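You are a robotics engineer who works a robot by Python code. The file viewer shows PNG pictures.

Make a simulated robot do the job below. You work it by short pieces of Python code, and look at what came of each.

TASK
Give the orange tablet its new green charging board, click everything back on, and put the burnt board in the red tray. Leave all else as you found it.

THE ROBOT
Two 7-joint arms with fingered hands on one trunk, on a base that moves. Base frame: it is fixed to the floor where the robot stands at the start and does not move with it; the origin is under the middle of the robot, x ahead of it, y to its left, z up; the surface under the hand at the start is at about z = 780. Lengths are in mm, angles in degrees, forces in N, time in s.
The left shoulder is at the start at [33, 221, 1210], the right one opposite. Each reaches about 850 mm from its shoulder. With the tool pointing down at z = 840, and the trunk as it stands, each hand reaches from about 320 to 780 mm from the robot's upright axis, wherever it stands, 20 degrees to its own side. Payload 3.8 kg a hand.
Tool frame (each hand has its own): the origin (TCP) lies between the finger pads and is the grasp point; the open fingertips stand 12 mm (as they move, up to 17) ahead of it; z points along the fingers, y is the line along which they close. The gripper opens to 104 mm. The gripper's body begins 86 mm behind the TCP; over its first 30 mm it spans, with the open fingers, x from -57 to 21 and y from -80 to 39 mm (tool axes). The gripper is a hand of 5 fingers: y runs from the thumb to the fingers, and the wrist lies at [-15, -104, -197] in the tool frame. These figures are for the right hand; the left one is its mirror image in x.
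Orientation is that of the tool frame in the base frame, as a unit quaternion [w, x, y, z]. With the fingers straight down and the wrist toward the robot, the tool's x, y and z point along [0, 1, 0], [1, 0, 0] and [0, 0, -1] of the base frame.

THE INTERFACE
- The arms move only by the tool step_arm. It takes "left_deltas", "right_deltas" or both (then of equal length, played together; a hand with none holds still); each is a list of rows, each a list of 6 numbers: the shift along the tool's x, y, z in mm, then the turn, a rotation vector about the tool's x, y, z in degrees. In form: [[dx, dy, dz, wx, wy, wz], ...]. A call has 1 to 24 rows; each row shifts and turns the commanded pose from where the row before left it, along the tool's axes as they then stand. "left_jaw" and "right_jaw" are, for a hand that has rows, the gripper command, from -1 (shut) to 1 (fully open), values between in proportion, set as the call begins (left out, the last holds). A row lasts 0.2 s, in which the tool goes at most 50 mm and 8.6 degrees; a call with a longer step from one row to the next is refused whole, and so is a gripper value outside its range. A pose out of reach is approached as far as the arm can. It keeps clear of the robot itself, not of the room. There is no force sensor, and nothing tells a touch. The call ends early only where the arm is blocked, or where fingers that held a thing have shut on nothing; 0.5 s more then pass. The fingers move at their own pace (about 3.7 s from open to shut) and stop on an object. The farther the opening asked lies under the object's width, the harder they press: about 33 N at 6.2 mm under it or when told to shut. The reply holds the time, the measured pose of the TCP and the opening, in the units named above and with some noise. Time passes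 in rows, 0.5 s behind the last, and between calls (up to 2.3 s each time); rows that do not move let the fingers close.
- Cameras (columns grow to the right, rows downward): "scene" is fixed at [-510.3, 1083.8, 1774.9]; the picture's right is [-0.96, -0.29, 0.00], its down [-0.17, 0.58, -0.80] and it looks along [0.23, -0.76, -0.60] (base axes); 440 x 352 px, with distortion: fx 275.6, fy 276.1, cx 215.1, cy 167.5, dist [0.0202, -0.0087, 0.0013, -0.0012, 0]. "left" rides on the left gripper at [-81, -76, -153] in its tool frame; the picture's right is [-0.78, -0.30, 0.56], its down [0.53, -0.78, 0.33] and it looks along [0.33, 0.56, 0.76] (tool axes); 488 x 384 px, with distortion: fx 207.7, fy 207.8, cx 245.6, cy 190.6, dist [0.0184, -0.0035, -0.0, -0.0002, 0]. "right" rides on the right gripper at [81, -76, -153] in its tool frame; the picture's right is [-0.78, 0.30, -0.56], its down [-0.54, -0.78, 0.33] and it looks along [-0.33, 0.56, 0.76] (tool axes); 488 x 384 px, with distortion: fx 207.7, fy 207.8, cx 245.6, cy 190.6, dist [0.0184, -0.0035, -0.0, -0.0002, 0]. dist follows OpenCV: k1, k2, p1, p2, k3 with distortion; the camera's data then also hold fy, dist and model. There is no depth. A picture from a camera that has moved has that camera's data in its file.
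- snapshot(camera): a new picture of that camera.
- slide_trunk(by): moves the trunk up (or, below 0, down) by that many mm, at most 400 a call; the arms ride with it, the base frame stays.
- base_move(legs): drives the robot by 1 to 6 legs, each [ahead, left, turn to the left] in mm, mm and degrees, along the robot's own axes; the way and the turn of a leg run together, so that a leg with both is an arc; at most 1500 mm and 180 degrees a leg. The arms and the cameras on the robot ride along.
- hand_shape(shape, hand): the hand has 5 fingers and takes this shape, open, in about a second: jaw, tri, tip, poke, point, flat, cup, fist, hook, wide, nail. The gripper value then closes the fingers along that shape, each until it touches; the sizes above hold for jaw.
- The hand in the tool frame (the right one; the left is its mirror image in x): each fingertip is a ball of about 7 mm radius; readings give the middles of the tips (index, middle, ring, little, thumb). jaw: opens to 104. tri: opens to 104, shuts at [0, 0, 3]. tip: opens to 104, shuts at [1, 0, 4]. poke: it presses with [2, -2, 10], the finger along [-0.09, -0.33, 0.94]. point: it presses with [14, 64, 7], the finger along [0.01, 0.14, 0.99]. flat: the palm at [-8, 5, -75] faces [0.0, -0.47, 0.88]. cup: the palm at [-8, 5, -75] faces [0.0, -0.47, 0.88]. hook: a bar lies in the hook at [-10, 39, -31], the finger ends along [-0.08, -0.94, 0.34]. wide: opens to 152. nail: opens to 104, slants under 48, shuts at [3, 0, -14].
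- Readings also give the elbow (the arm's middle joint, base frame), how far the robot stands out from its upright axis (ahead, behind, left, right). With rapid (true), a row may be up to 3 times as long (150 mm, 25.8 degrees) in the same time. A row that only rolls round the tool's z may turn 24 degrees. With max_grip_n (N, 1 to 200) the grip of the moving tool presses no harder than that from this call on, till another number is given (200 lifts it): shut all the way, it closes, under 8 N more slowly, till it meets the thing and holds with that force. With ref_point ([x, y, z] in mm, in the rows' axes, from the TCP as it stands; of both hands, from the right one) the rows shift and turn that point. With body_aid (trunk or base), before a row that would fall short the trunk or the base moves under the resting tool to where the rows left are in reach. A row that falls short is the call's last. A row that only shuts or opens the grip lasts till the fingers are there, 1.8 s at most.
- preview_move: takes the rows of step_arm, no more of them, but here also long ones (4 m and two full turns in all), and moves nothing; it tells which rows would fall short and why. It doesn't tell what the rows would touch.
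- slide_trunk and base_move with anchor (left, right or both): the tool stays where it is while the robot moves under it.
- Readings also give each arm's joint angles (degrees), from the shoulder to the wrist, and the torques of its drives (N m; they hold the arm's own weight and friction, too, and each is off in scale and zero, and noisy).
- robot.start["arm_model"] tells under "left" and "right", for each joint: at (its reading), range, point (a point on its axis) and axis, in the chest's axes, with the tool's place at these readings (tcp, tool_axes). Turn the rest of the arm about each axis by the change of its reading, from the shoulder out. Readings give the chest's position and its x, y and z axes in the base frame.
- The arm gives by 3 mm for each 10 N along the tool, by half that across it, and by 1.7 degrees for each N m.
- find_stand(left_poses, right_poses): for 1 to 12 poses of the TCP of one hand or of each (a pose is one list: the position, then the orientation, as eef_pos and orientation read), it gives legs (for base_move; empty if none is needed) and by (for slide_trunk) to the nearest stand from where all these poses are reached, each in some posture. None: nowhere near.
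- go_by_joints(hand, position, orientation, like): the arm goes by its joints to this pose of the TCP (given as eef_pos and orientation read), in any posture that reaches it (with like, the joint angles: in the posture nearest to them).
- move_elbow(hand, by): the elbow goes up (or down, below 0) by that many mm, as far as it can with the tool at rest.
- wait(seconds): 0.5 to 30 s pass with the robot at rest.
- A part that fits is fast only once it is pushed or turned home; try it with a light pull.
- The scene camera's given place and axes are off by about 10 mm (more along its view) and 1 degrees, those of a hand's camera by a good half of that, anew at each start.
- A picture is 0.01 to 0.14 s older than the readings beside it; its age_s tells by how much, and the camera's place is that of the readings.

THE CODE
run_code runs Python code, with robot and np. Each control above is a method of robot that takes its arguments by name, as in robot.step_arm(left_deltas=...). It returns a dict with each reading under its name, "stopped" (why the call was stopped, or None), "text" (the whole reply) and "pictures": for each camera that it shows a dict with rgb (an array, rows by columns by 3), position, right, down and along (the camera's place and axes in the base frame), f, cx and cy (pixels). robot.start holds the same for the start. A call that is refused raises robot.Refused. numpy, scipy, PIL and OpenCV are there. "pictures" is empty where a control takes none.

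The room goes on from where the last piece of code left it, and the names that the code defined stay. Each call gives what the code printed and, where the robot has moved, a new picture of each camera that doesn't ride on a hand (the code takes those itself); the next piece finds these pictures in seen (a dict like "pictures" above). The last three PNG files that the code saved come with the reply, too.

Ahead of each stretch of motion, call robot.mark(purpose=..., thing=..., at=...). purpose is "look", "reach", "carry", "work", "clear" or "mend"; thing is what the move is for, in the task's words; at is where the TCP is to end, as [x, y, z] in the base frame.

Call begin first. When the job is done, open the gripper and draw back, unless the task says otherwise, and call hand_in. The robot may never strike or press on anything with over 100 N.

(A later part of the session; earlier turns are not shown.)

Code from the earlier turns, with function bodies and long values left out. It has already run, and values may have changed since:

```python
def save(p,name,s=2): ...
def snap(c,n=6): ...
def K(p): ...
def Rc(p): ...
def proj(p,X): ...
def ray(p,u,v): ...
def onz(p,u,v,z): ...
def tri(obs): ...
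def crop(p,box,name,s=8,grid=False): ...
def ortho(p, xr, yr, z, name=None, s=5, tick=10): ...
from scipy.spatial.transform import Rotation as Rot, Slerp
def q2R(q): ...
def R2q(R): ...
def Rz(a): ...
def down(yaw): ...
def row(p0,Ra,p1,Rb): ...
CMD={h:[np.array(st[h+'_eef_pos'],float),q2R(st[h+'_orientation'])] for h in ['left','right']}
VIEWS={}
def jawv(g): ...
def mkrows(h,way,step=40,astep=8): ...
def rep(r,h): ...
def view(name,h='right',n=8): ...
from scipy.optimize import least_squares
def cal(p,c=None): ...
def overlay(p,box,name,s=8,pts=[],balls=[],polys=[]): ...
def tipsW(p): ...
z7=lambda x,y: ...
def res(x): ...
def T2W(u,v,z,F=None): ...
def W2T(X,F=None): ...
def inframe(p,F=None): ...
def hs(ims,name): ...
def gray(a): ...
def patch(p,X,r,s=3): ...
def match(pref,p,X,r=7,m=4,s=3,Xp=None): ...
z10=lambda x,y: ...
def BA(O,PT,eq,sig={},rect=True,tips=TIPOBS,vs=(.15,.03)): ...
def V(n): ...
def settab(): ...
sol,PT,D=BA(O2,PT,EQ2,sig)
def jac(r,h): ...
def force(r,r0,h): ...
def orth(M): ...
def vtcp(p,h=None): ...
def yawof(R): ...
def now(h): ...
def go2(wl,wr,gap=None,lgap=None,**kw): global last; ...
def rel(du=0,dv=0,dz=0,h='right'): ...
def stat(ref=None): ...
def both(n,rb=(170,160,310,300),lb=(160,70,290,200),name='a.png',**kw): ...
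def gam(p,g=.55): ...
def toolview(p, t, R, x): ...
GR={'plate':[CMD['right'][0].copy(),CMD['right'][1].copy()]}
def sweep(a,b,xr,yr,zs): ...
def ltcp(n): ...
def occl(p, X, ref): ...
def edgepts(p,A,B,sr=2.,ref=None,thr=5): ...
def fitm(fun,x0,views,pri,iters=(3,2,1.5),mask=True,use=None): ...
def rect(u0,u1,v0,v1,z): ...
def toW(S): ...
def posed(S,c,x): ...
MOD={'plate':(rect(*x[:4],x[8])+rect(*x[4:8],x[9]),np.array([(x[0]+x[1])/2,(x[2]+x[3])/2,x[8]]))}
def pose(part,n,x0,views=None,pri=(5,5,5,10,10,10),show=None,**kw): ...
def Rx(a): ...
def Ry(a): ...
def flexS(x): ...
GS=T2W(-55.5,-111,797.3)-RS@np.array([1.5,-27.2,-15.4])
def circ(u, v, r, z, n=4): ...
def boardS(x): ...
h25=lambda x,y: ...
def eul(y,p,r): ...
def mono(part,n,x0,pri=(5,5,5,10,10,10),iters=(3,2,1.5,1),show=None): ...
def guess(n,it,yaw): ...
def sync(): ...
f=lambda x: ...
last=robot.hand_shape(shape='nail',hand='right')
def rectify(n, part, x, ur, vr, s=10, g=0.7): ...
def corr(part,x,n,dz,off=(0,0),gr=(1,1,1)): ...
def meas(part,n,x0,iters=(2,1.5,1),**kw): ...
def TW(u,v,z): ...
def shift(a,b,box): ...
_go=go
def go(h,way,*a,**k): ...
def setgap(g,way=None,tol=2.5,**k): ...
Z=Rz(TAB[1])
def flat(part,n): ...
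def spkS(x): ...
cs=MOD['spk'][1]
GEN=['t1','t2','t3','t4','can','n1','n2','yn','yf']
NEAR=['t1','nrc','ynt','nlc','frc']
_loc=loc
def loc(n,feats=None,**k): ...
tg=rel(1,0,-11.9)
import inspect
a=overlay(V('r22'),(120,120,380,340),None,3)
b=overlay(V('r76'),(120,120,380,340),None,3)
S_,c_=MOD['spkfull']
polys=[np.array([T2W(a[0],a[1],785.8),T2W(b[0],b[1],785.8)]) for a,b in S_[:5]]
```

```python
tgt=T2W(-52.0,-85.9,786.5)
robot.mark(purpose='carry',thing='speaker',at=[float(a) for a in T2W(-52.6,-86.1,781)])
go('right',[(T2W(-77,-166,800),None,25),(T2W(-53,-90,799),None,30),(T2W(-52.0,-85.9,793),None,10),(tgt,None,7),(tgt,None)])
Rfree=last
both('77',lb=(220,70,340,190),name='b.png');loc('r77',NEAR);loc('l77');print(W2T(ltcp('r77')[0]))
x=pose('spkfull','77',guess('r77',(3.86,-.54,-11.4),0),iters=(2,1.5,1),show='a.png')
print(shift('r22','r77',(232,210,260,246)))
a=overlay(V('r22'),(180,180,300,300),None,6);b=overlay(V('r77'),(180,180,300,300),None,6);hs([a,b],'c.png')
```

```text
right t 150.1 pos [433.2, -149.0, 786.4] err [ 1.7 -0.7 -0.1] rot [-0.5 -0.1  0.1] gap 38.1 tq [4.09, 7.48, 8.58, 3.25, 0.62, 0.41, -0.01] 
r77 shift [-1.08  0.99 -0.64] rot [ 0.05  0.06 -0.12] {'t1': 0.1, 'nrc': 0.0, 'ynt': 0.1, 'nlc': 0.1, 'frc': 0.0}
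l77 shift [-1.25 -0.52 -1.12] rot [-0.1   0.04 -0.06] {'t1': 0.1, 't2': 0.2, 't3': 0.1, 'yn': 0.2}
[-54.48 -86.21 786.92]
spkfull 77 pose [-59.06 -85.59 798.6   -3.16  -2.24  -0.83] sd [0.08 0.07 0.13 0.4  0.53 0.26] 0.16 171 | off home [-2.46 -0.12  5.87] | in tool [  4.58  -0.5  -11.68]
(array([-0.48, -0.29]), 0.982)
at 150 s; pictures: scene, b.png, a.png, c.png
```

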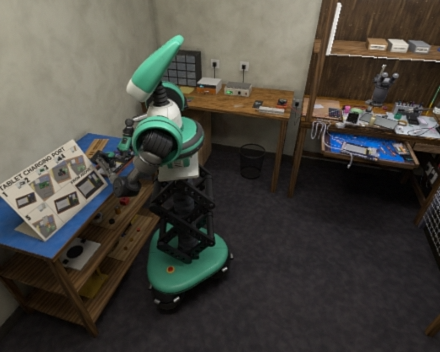

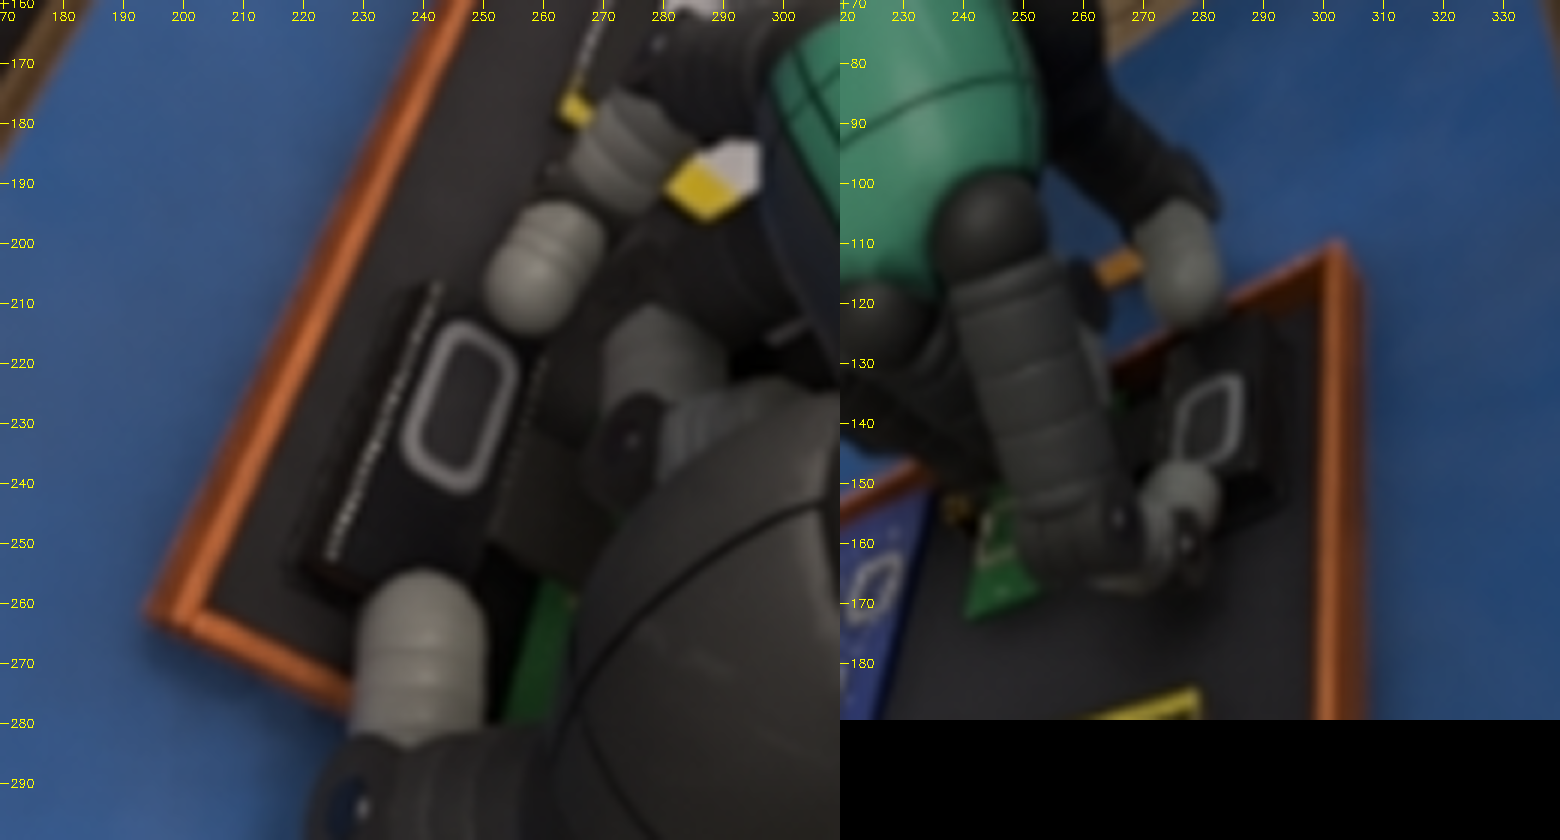

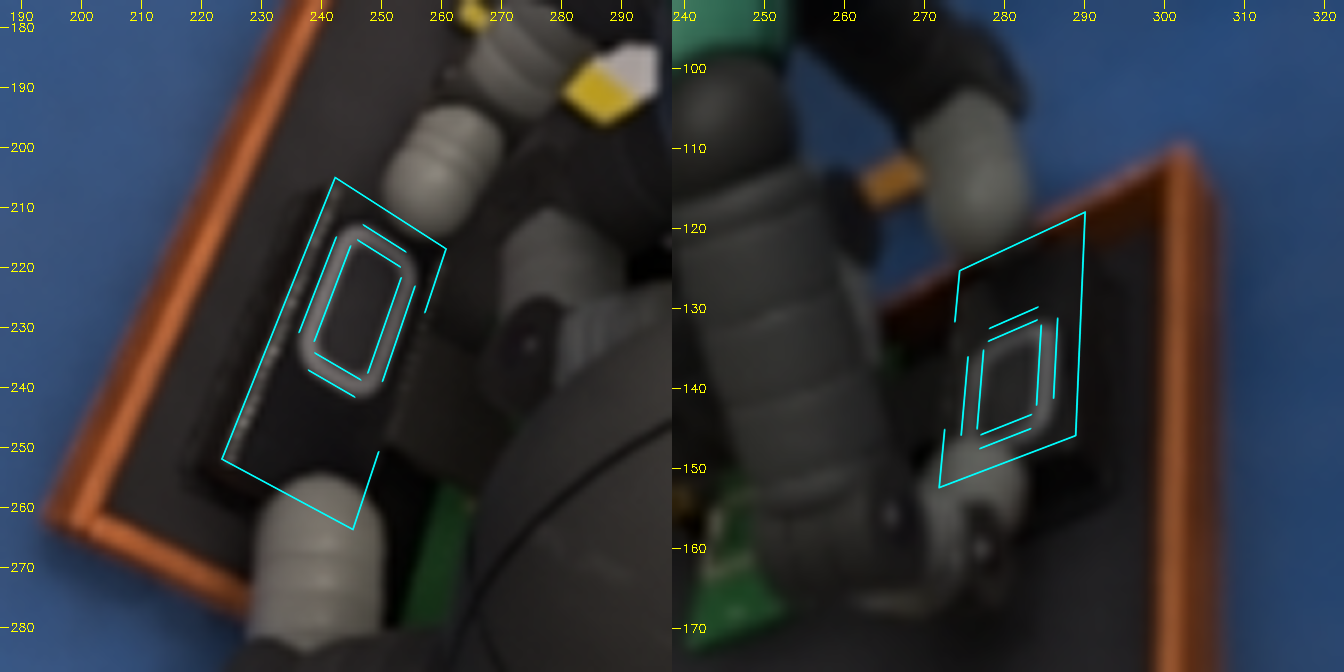

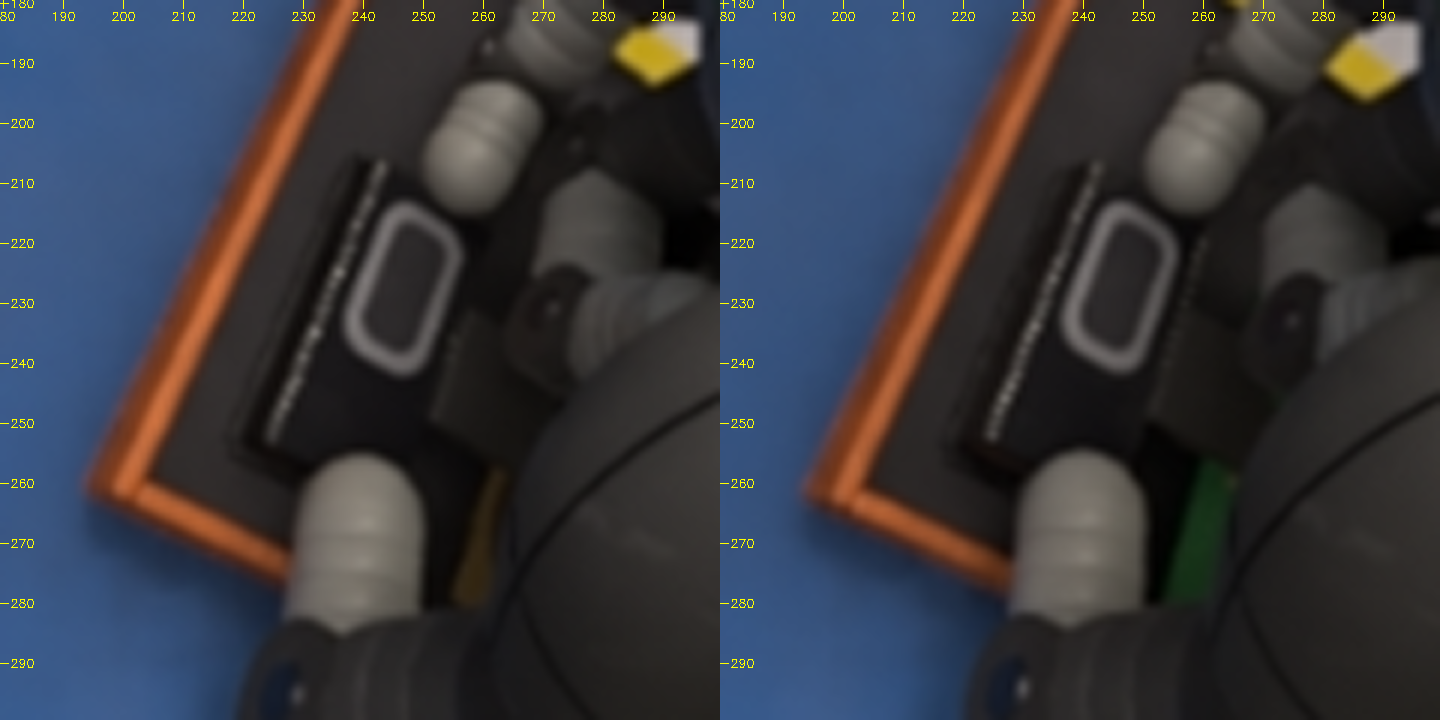

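```python
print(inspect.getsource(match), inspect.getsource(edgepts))
ims=[]
for n in ['l20','l21','l22']:
    if n not in D: loc(n)
    u=proj(V(n),T2W(*cs))[0];x0_,y0_=int(u[0]-30),int(u[1]-30)
    ims.append(overlay(V(n),(x0_,y0_,x0_+60,y0_+60),None,8,polys=[np.array(s) for s in posed(*MOD['spkfull'],np.r_[cs,0,0,0])]))
hs(ims,'a.png')
print(ltcp('r22')[1].T@ltcp('r77')[1], Rot.from_matrix(Z.T@ltcp('r77')[1]@ltcp('r22')[1].T@Z).as_rotvec(degrees=True))
```

```text
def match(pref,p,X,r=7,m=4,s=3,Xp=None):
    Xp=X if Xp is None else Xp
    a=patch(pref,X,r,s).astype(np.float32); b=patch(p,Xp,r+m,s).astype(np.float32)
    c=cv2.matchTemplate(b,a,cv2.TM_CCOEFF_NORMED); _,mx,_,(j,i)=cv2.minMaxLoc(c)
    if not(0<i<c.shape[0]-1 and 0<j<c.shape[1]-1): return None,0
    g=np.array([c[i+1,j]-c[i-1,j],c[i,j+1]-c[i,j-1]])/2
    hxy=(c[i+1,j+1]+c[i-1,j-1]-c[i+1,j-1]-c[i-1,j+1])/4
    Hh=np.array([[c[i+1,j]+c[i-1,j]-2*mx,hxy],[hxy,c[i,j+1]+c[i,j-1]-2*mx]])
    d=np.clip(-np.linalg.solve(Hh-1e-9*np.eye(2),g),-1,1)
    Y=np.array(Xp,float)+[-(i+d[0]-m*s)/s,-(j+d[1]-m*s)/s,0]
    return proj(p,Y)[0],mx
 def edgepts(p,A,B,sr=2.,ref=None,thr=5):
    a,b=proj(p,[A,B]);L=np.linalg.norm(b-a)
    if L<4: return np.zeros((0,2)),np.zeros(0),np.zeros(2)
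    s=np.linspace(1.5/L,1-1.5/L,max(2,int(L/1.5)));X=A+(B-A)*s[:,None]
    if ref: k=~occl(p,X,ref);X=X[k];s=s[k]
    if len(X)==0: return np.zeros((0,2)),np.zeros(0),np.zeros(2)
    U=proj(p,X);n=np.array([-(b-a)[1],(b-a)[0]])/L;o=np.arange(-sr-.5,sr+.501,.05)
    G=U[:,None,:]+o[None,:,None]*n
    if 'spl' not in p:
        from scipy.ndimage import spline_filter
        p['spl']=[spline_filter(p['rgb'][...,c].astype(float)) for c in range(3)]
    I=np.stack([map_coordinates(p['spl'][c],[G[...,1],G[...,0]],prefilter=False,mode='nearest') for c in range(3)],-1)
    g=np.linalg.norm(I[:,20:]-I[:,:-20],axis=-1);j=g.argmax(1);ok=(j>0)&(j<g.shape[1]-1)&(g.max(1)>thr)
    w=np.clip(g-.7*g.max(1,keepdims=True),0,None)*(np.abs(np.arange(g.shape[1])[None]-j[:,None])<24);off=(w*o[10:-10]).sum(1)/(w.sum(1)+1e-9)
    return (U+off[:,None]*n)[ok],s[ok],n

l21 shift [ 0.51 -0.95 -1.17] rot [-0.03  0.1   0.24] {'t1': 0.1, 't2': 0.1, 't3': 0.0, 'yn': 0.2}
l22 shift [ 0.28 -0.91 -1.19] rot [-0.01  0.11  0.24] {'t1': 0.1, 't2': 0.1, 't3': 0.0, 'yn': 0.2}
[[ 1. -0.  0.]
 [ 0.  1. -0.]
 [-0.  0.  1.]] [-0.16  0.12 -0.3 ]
at 150 s; pictures: a.png
```

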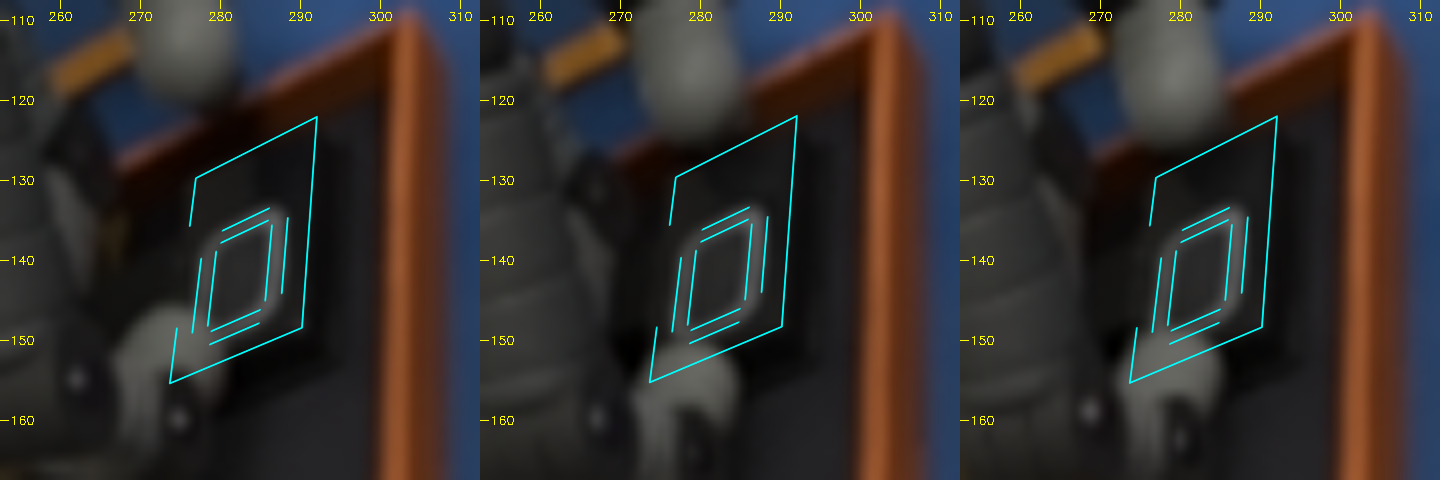

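```python
RING=np.array([-56.38,-81.5,792.93])
def ringpos(n,g,r=9):
    d=np.array(g,float)
    for it in range(3):
        obs={}
        for h in 'rl':
            uv,mx=match(V(h+'22'),V(h+n),T2W(*RING),r,4,3,T2W(*(RING+d)))
            obs[h]=(uv,mx)
        so=least_squares(lambda d:np.concatenate([proj(V(h+n),T2W(*(RING+d)))[0]-obs[h][0] for h in obs]),d);d=so.x
    print('ring',n,'off home',d,'res',so.fun,[round(o[1],3) for o in obs.values()],'tcp off',W2T(ltcp('r'+n)[0])-W2T(ltcp('r22')[0]))
    return d
d=ringpos('77',(-2.4,0,5))
x=pose('spk','77',np.r_[cs+d,0,0,0],iters=(.9,.8,.8),pri=(3,3,3,2,2,3),show='a.png')
x=pose('spk','22',np.r_[cs,0,0,0],iters=(.9,.8,.8),pri=(3,3,3,2,2,3))
x=pose('spkfull','77',np.r_[cs+d,0,0,0],iters=(.9,.8,.8),pri=(3,3,3,2,2,3),show='b.png')
x=pose('spkfull','22',np.r_[cs,0,0,0],iters=(.9,.8,.8),pri=(3,3,3,2,2,3))
print(VIEWS['r22']['tips'],VIEWS['r77']['tips'])
```

```text
ring 77 off home [-1.8   0.56  4.29] res [-0.04 -0.01 -0.05  0.  ] [0.995, 0.967] tcp off [-1.92 -0.05  5.52]
spk 77 pose [-58.07 -85.05 796.92  -0.42  -1.81   0.2 ] sd [0.13 0.09 0.2  0.69 0.71 0.65] 0.07 105 | off home [-1.46  0.42  4.19] | in tool [  3.59   0.2  -10.07]
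spk 22 pose [-56.42 -85.64 792.8    0.52  -0.95   0.36] sd [0.12 0.08 0.19 0.67 0.66 0.64] 0.06 105 | off home [ 0.18 -0.18  0.08] | in tool [  3.83  -0.52 -11.41]
spkfull 77 pose [-58.15 -85.   796.94  -1.17  -4.02   0.01] sd [0.08 0.07 0.14 0.4  0.54 0.25] 0.13 171 | off home [-1.54  0.47  4.21] | in tool [  3.67   0.25 -10.09]
spkfull 22 pose [-56.47 -85.62 792.74   0.25  -4.01   0.19] sd [0.07 0.06 0.1  0.3  0.5  0.23] 0.15 182 | off home [ 0.14 -0.15  0.01] | in tool [  3.88  -0.5  -11.36]
[[  2.6  26.1 -14.1]
 [ -8.   -2.5 -55.2]
 [-24.9  -7.1 -61.8]
 [-36.6  -7.4 -67.1]
 [  2.3 -27.6 -14.7]] [[  1.5  26.8 -14.1]
 [ -8.9  -3.3 -58.8]
 [-25.1  -5.  -64.7]
 [-37.1  -5.5 -69.3]
 [  0.9 -27.  -14.1]]
at 150 s; pictures: a.png, b.png
```

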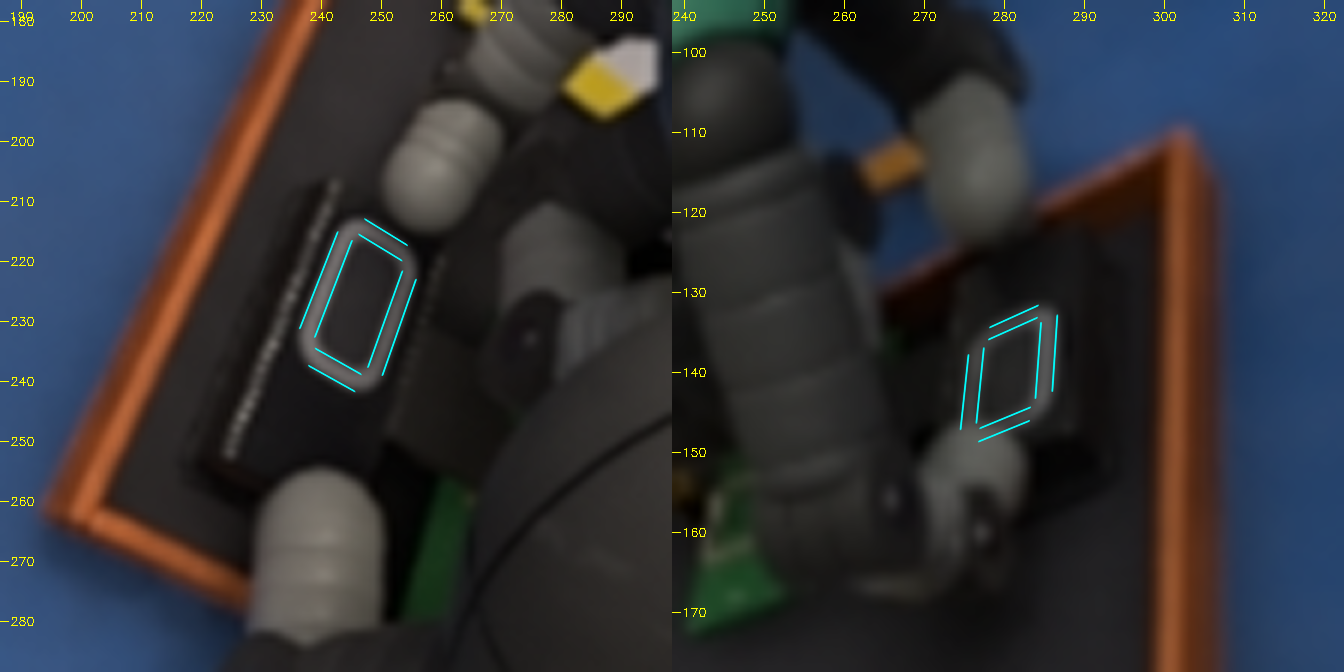

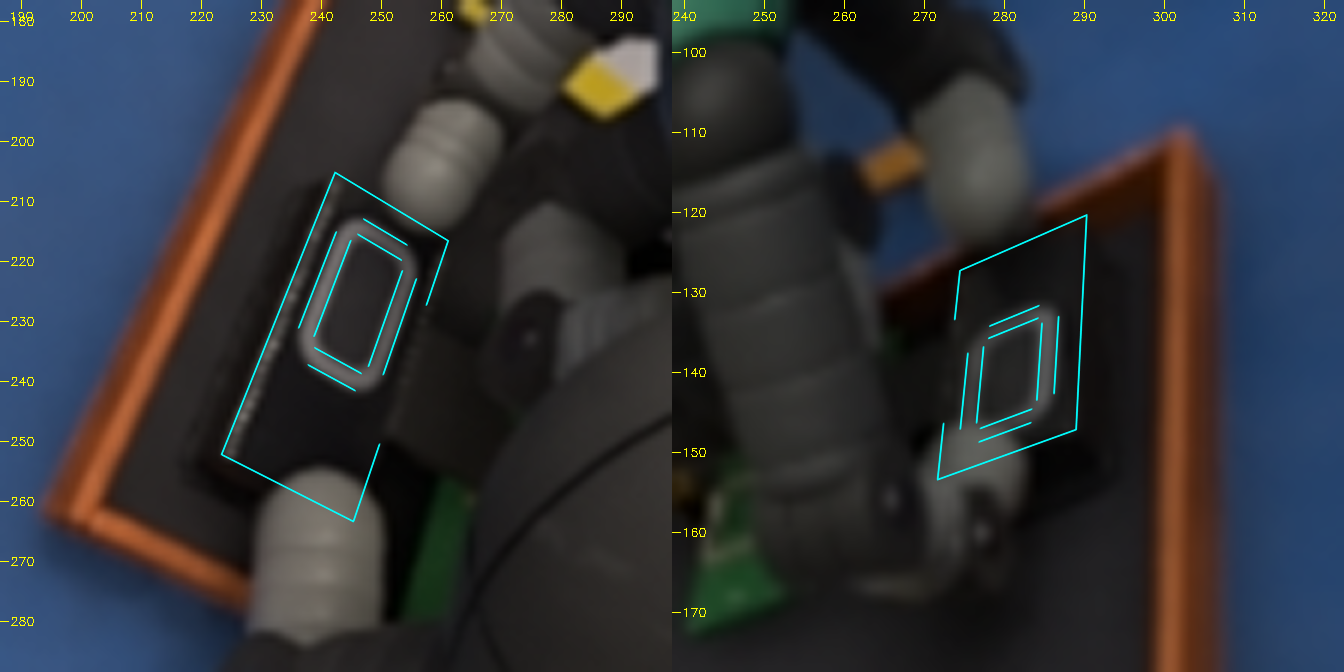

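```python
M=Z@Rot.from_rotvec([.7,0,.2],degrees=True).as_matrix()@Z.T
p=rel(1.8,-.45,-2.0);R_=M@CMD['right'][1]
go('right',[(p,R_),(p,None)]);stat()
both('78',lb=(220,70,340,190),name='b.png');loc('r78',NEAR);loc('l78')
d=ringpos('78',(0,0,2.5))
x=pose('spkfull','78',np.r_[cs+d,0,0,0],iters=(.9,.8,.8),pri=(3,3,3,2,2,3),show='a.png')
```

```text
right t 150.9 pos [433.9, -149.3, 784.9] err [ 0.7 -0.4  0.4] rot [-0.4 -0.5 -0.1] gap 38.1 tq [5.12, 7.19, 8.03, 3.02, 0.54, 0.4, -0.04] 
  T [-52.27 -86.99 784.54] yaw 90.0 F (array([-0.2, -0.1,  0.9]), 0.7) tips [1.5, 26.8, -14.1] [0.9, -27.0, -14.1]
r78 shift [-0.38  0.45  0.5 ] rot [ 0.13 -0.02 -0.13] {'t1': 0.0, 'nrc': 0.0, 'ynt': 0.1, 'nlc': 0.1, 'frc': 0.0}
l78 shift [-1.13 -0.65 -1.45] rot [-0.08  0.06 -0.02] {'t1': 0.1, 't2': 0.2, 't3': 0.1, 'yn': 0.3}
ring 78 off home [ 0.32 -0.26  2.21] res [-0.01 -0.   -0.02  0.  ] [0.996, 0.963] tcp off [ 0.07 -0.76  3.6 ]
spkfull 78 pose [-56.06 -85.81 794.86  -0.35  -4.31   0.22] sd [0.07 0.06 0.12 0.35 0.53 0.25] 0.13 176 | off home [ 0.54 -0.34  2.13] | in tool [ 3.51  0.29 -9.94]
at 151 s; pictures: scene, b.png, a.png
```

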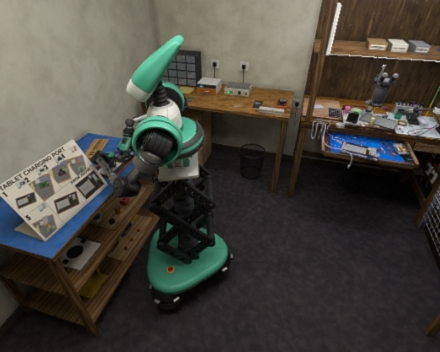

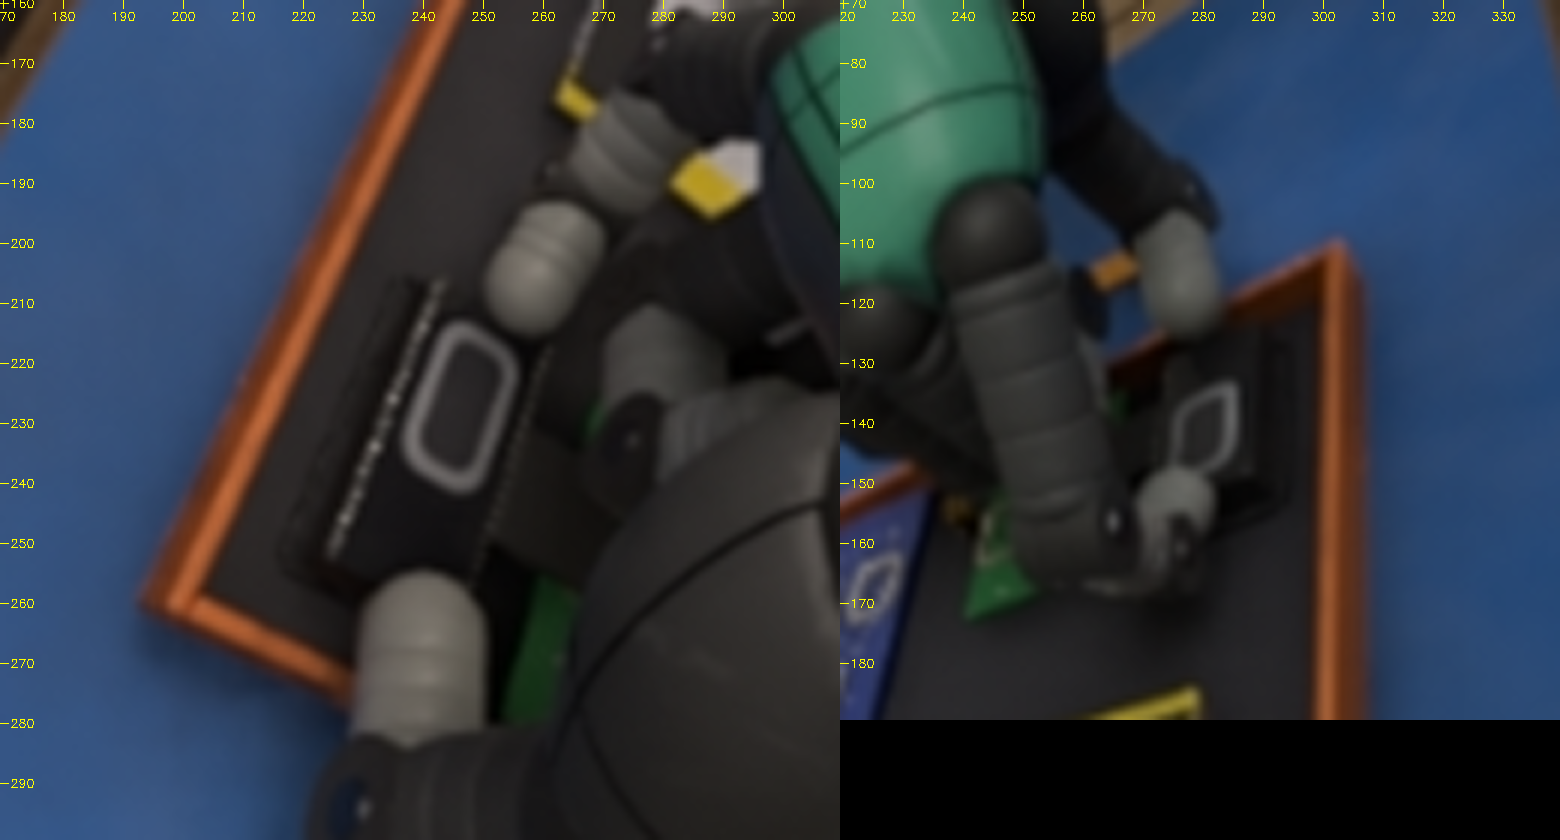

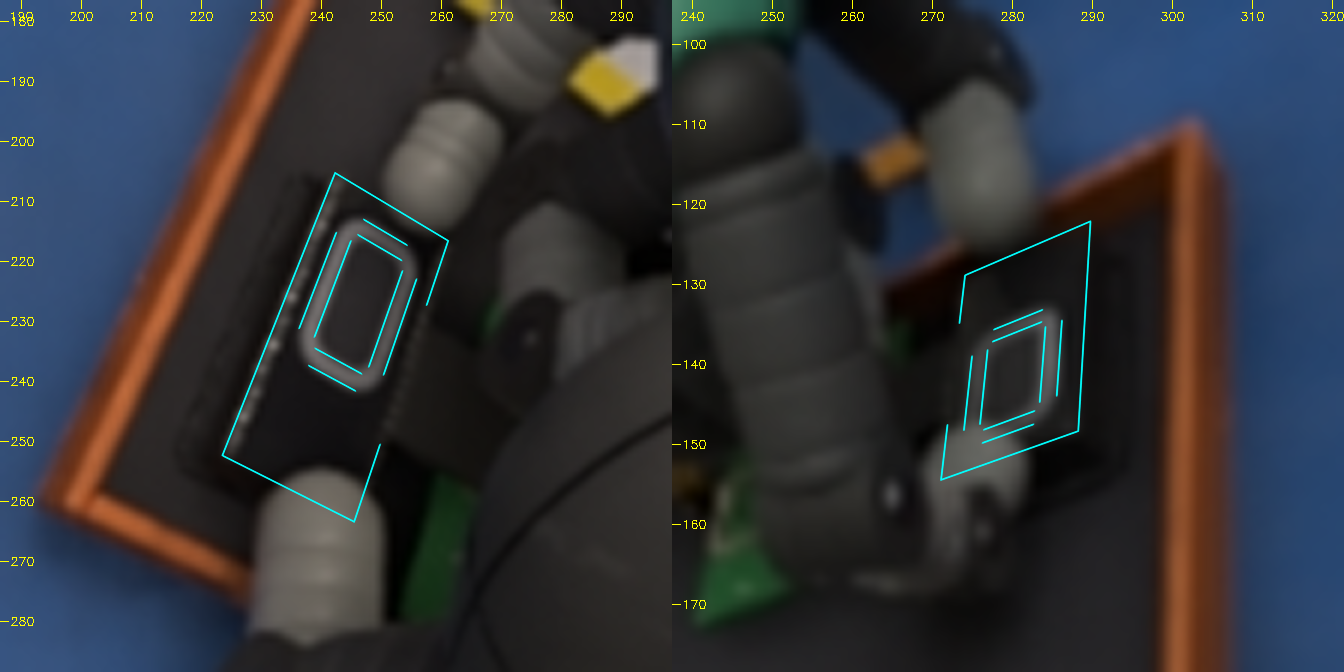

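```python
p=rel(-.4,.2,-3.5)
go('right',[(p,None),(p,None)]);stat()
both('79',lb=(220,70,340,190),name='b.png');loc('r79',NEAR);loc('l79')
d=ringpos('79',(0,0,.5))
x=pose('spkfull','79',np.r_[cs+d,0,0,0],iters=(.9,.8,.8),pri=(3,3,3,2,2,3),show='a.png')
```

```text
right t 151.4 pos [433.8, -150.2, 782.6] err [ 0.9 -1.5  1.6] rot [-0.3 -0.7 -0. ] gap 38.2 tq [2.92, 7.14, 6.97, 2.23, 0.12, 0.08, -0.05] 
  T [-52.23 -86.38 784.2 ] yaw 89.92 F (array([0.4, 0.8, 4.9]), 6.2) tips [1.5, 26.8, -14.1] [0.9, -27.0, -14.1]
r79 shift [-0.16  0.62 -0.11] rot [ 0.16  0.14 -0.1 ] {'t1': 0.1, 'nrc': 0.0, 'ynt': 0.1, 'nlc': 0.1, 'frc': 0.1}
l79 shift [-1.29 -0.76 -1.06] rot [-0.06  0.04 -0.06] {'t1': 0.1, 't2': 0.1, 't3': 0.1, 'yn': 0.1}
ring 79 off home [-0.01 -0.15  1.21] res [-0.06 -0.02 -0.09  0.  ] [0.984, 0.944] tcp off [-0.   -0.23  2.38]
spkfull 79 pose [-56.26 -85.55 793.8   -0.39  -7.59   0.22] sd [0.07 0.06 0.1  0.34 0.57 0.23] 0.12 180 | off home [ 0.34 -0.08  1.07] | in tool [  3.61  -0.   -10.09]
at 151 s; pictures: scene, b.png, a.png
```

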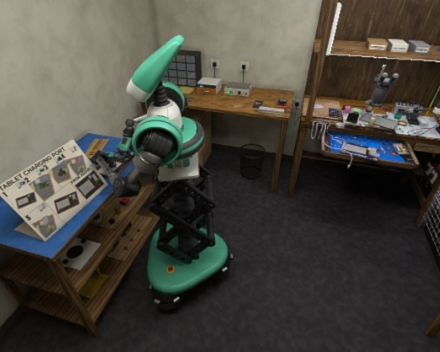

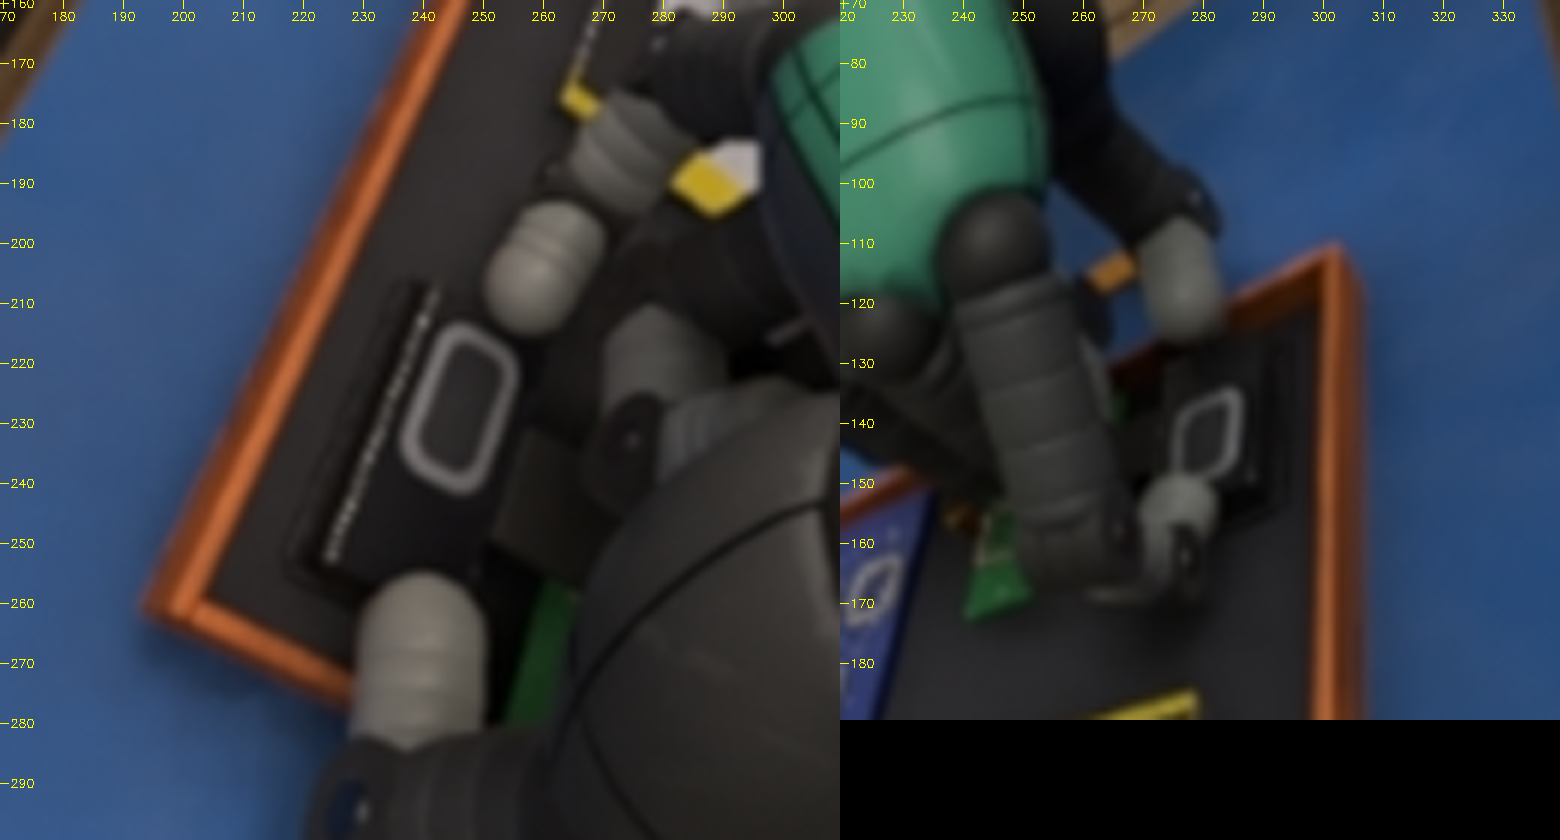

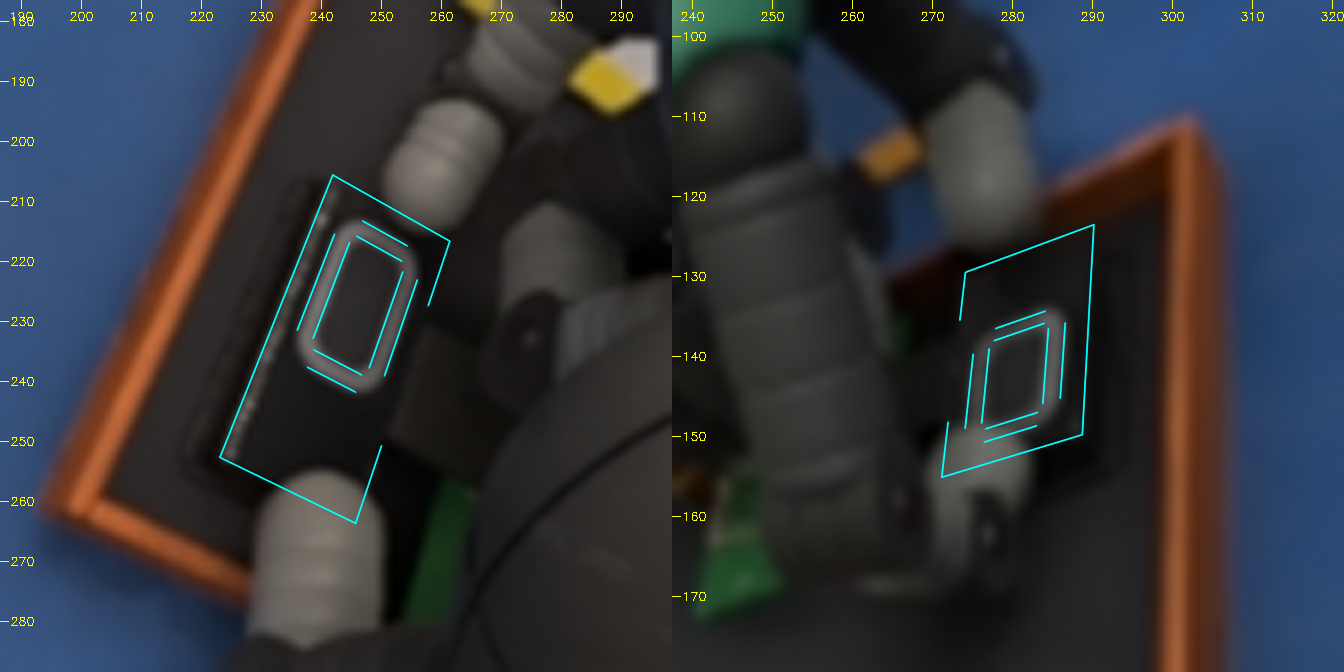

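```python
robot.mark(purpose='work',thing='speaker',at=[float(a) for a in T2W(-52.6,-86.3,782)])
p=rel(-1.2,-.4,-5)
go('right',[(p,None,3),(p,None)]);stat()
both('80',lb=(220,70,340,190),name='b.png');loc('r80',NEAR);loc('l80')
d=ringpos('80',(0,0,.5))
x=pose('spkfull','80',np.r_[cs+d,0,0,0],iters=(.9,.8,.8),pri=(3,3,3,2,2,3),show='a.png')
```

```text
right t 152.0 pos [432.1, -149.2, 780.9] err [ 0.5 -0.2  4.9] rot [-0.5 -0.7 -0.1] gap 40.4 tq [1.77, 7.05, 4.3, 1.89, 0.11, -0.28, 0.03] 
  T [-52.12 -87.06 782.23] yaw 89.92 F (array([ 2. , -0.6, 10.1]), 10.0) tips [1.5, 26.8, -14.1] [1.0, -26.7, -15.5]
r80 shift [-1.21  0.96 -0.2 ] rot [ 0.04  0.02 -0.16] {'t1': 0.0, 'nrc': 0.0, 'ynt': 0.1, 'nlc': 0.1, 'frc': 0.0}
l80 shift [-1.12 -0.9  -1.21] rot [-0.06  0.06 -0.02] {'t1': 0.1, 't2': 0.1, 't3': 0.1, 'yn': 0.2}
ring 80 off home [-0.36 -0.1   0.44] res [-0.01 -0.   -0.01  0.  ] [0.985, 0.96] tcp off [-0.83 -0.11  0.53]
spkfull 80 pose [-56.69 -85.6  793.11  -0.12  -7.52   0.62] sd [0.06 0.06 0.1  0.32 0.56 0.23] 0.13 183 | off home [-0.08 -0.13  0.38] | in tool [  3.18  -0.27 -11.23]
at 152 s; pictures: scene, b.png, a.png
```

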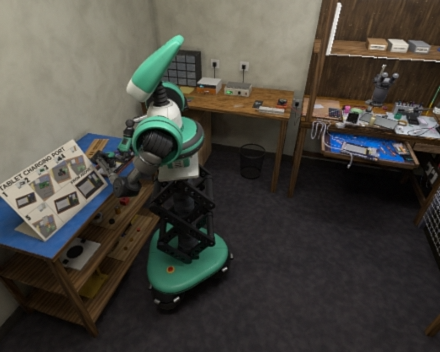

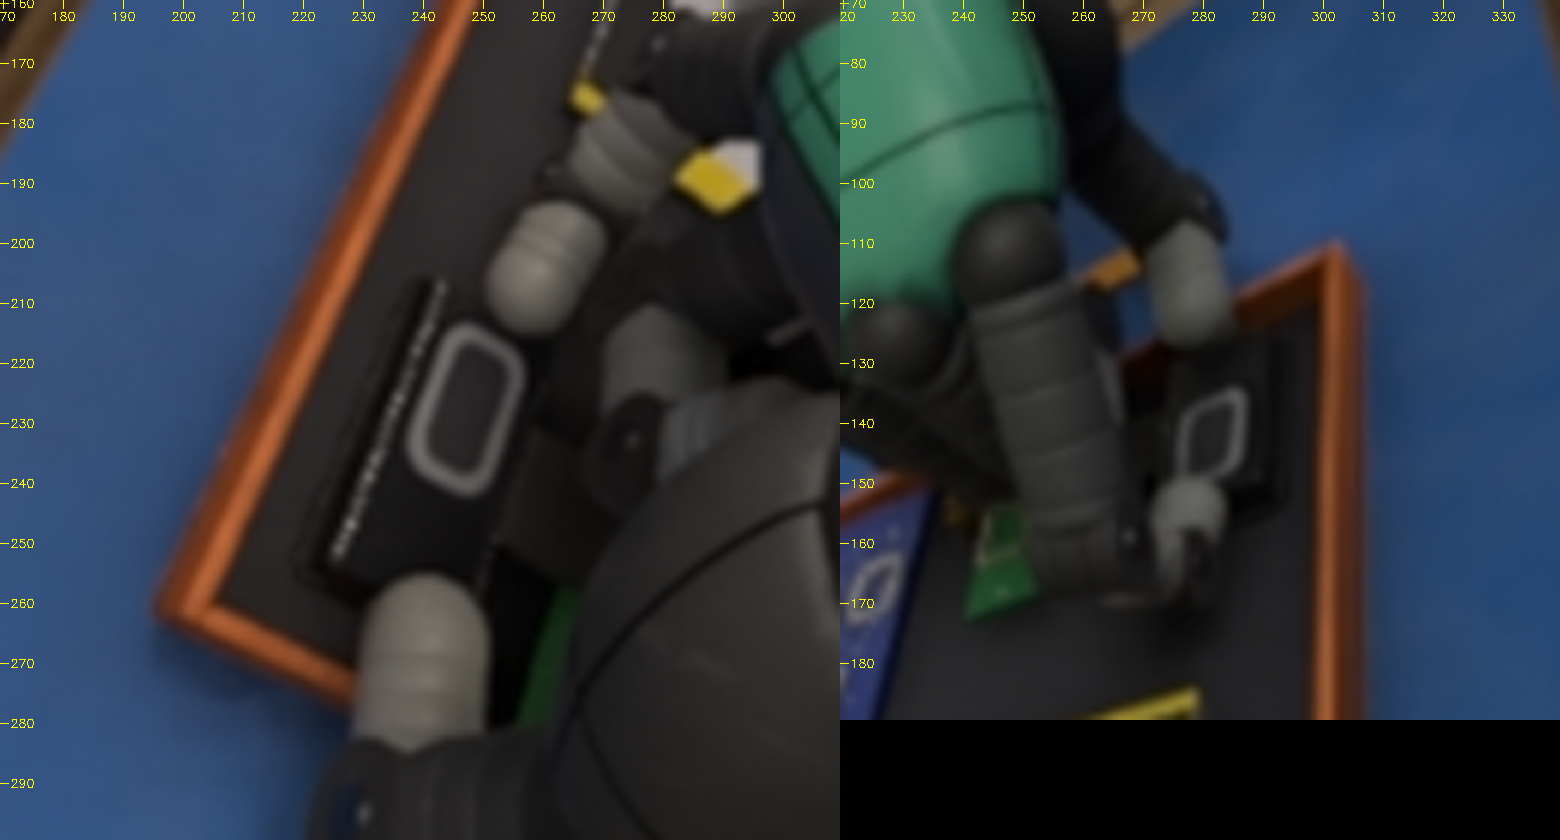

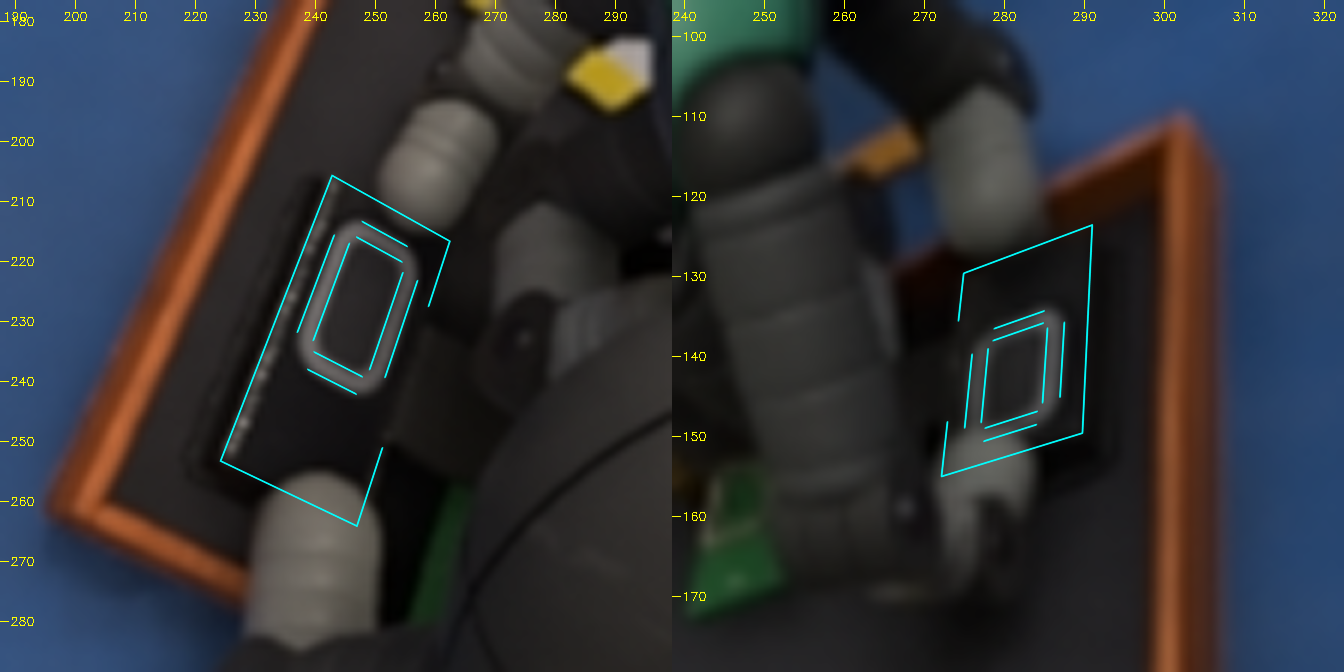

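```python
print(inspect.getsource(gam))
ims=[gam(ortho(inframe(V(n)),(-80,-15),(-120,-55),792.7,None,8)) for n in ['r20','r22','r80']]
hs(ims,'a.png')
ims=[gam(ortho(inframe(V(n)),(-80,-15),(-120,-55),792.7,None,8)) for n in ['l18','l22','l80']]
hs(ims,'b.png')
```

```text
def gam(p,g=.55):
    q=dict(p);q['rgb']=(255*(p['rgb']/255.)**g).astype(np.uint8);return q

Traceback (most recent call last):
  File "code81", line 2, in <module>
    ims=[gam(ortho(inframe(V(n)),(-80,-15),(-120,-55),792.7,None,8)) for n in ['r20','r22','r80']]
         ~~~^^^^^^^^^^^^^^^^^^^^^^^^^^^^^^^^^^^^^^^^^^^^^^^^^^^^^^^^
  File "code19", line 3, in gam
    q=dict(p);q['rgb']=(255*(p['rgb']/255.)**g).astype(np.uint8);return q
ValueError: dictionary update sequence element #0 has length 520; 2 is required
at 152 s; pictures: none, as the robot has not moved
```

```python
ims=[ortho(gam(inframe(V(n))),(-80,-15),(-120,-55),792.7,None,8) for n in ['r20','r22','r80']]
hs(ims,'a.png')
ims=[ortho(gam(inframe(V(n))),(-80,-15),(-120,-55),792.7,None,8) for n in ['l18','l22','l80']]
hs(ims,'b.png')
```

```text
at 152 s; pictures: a.png, b.png
```

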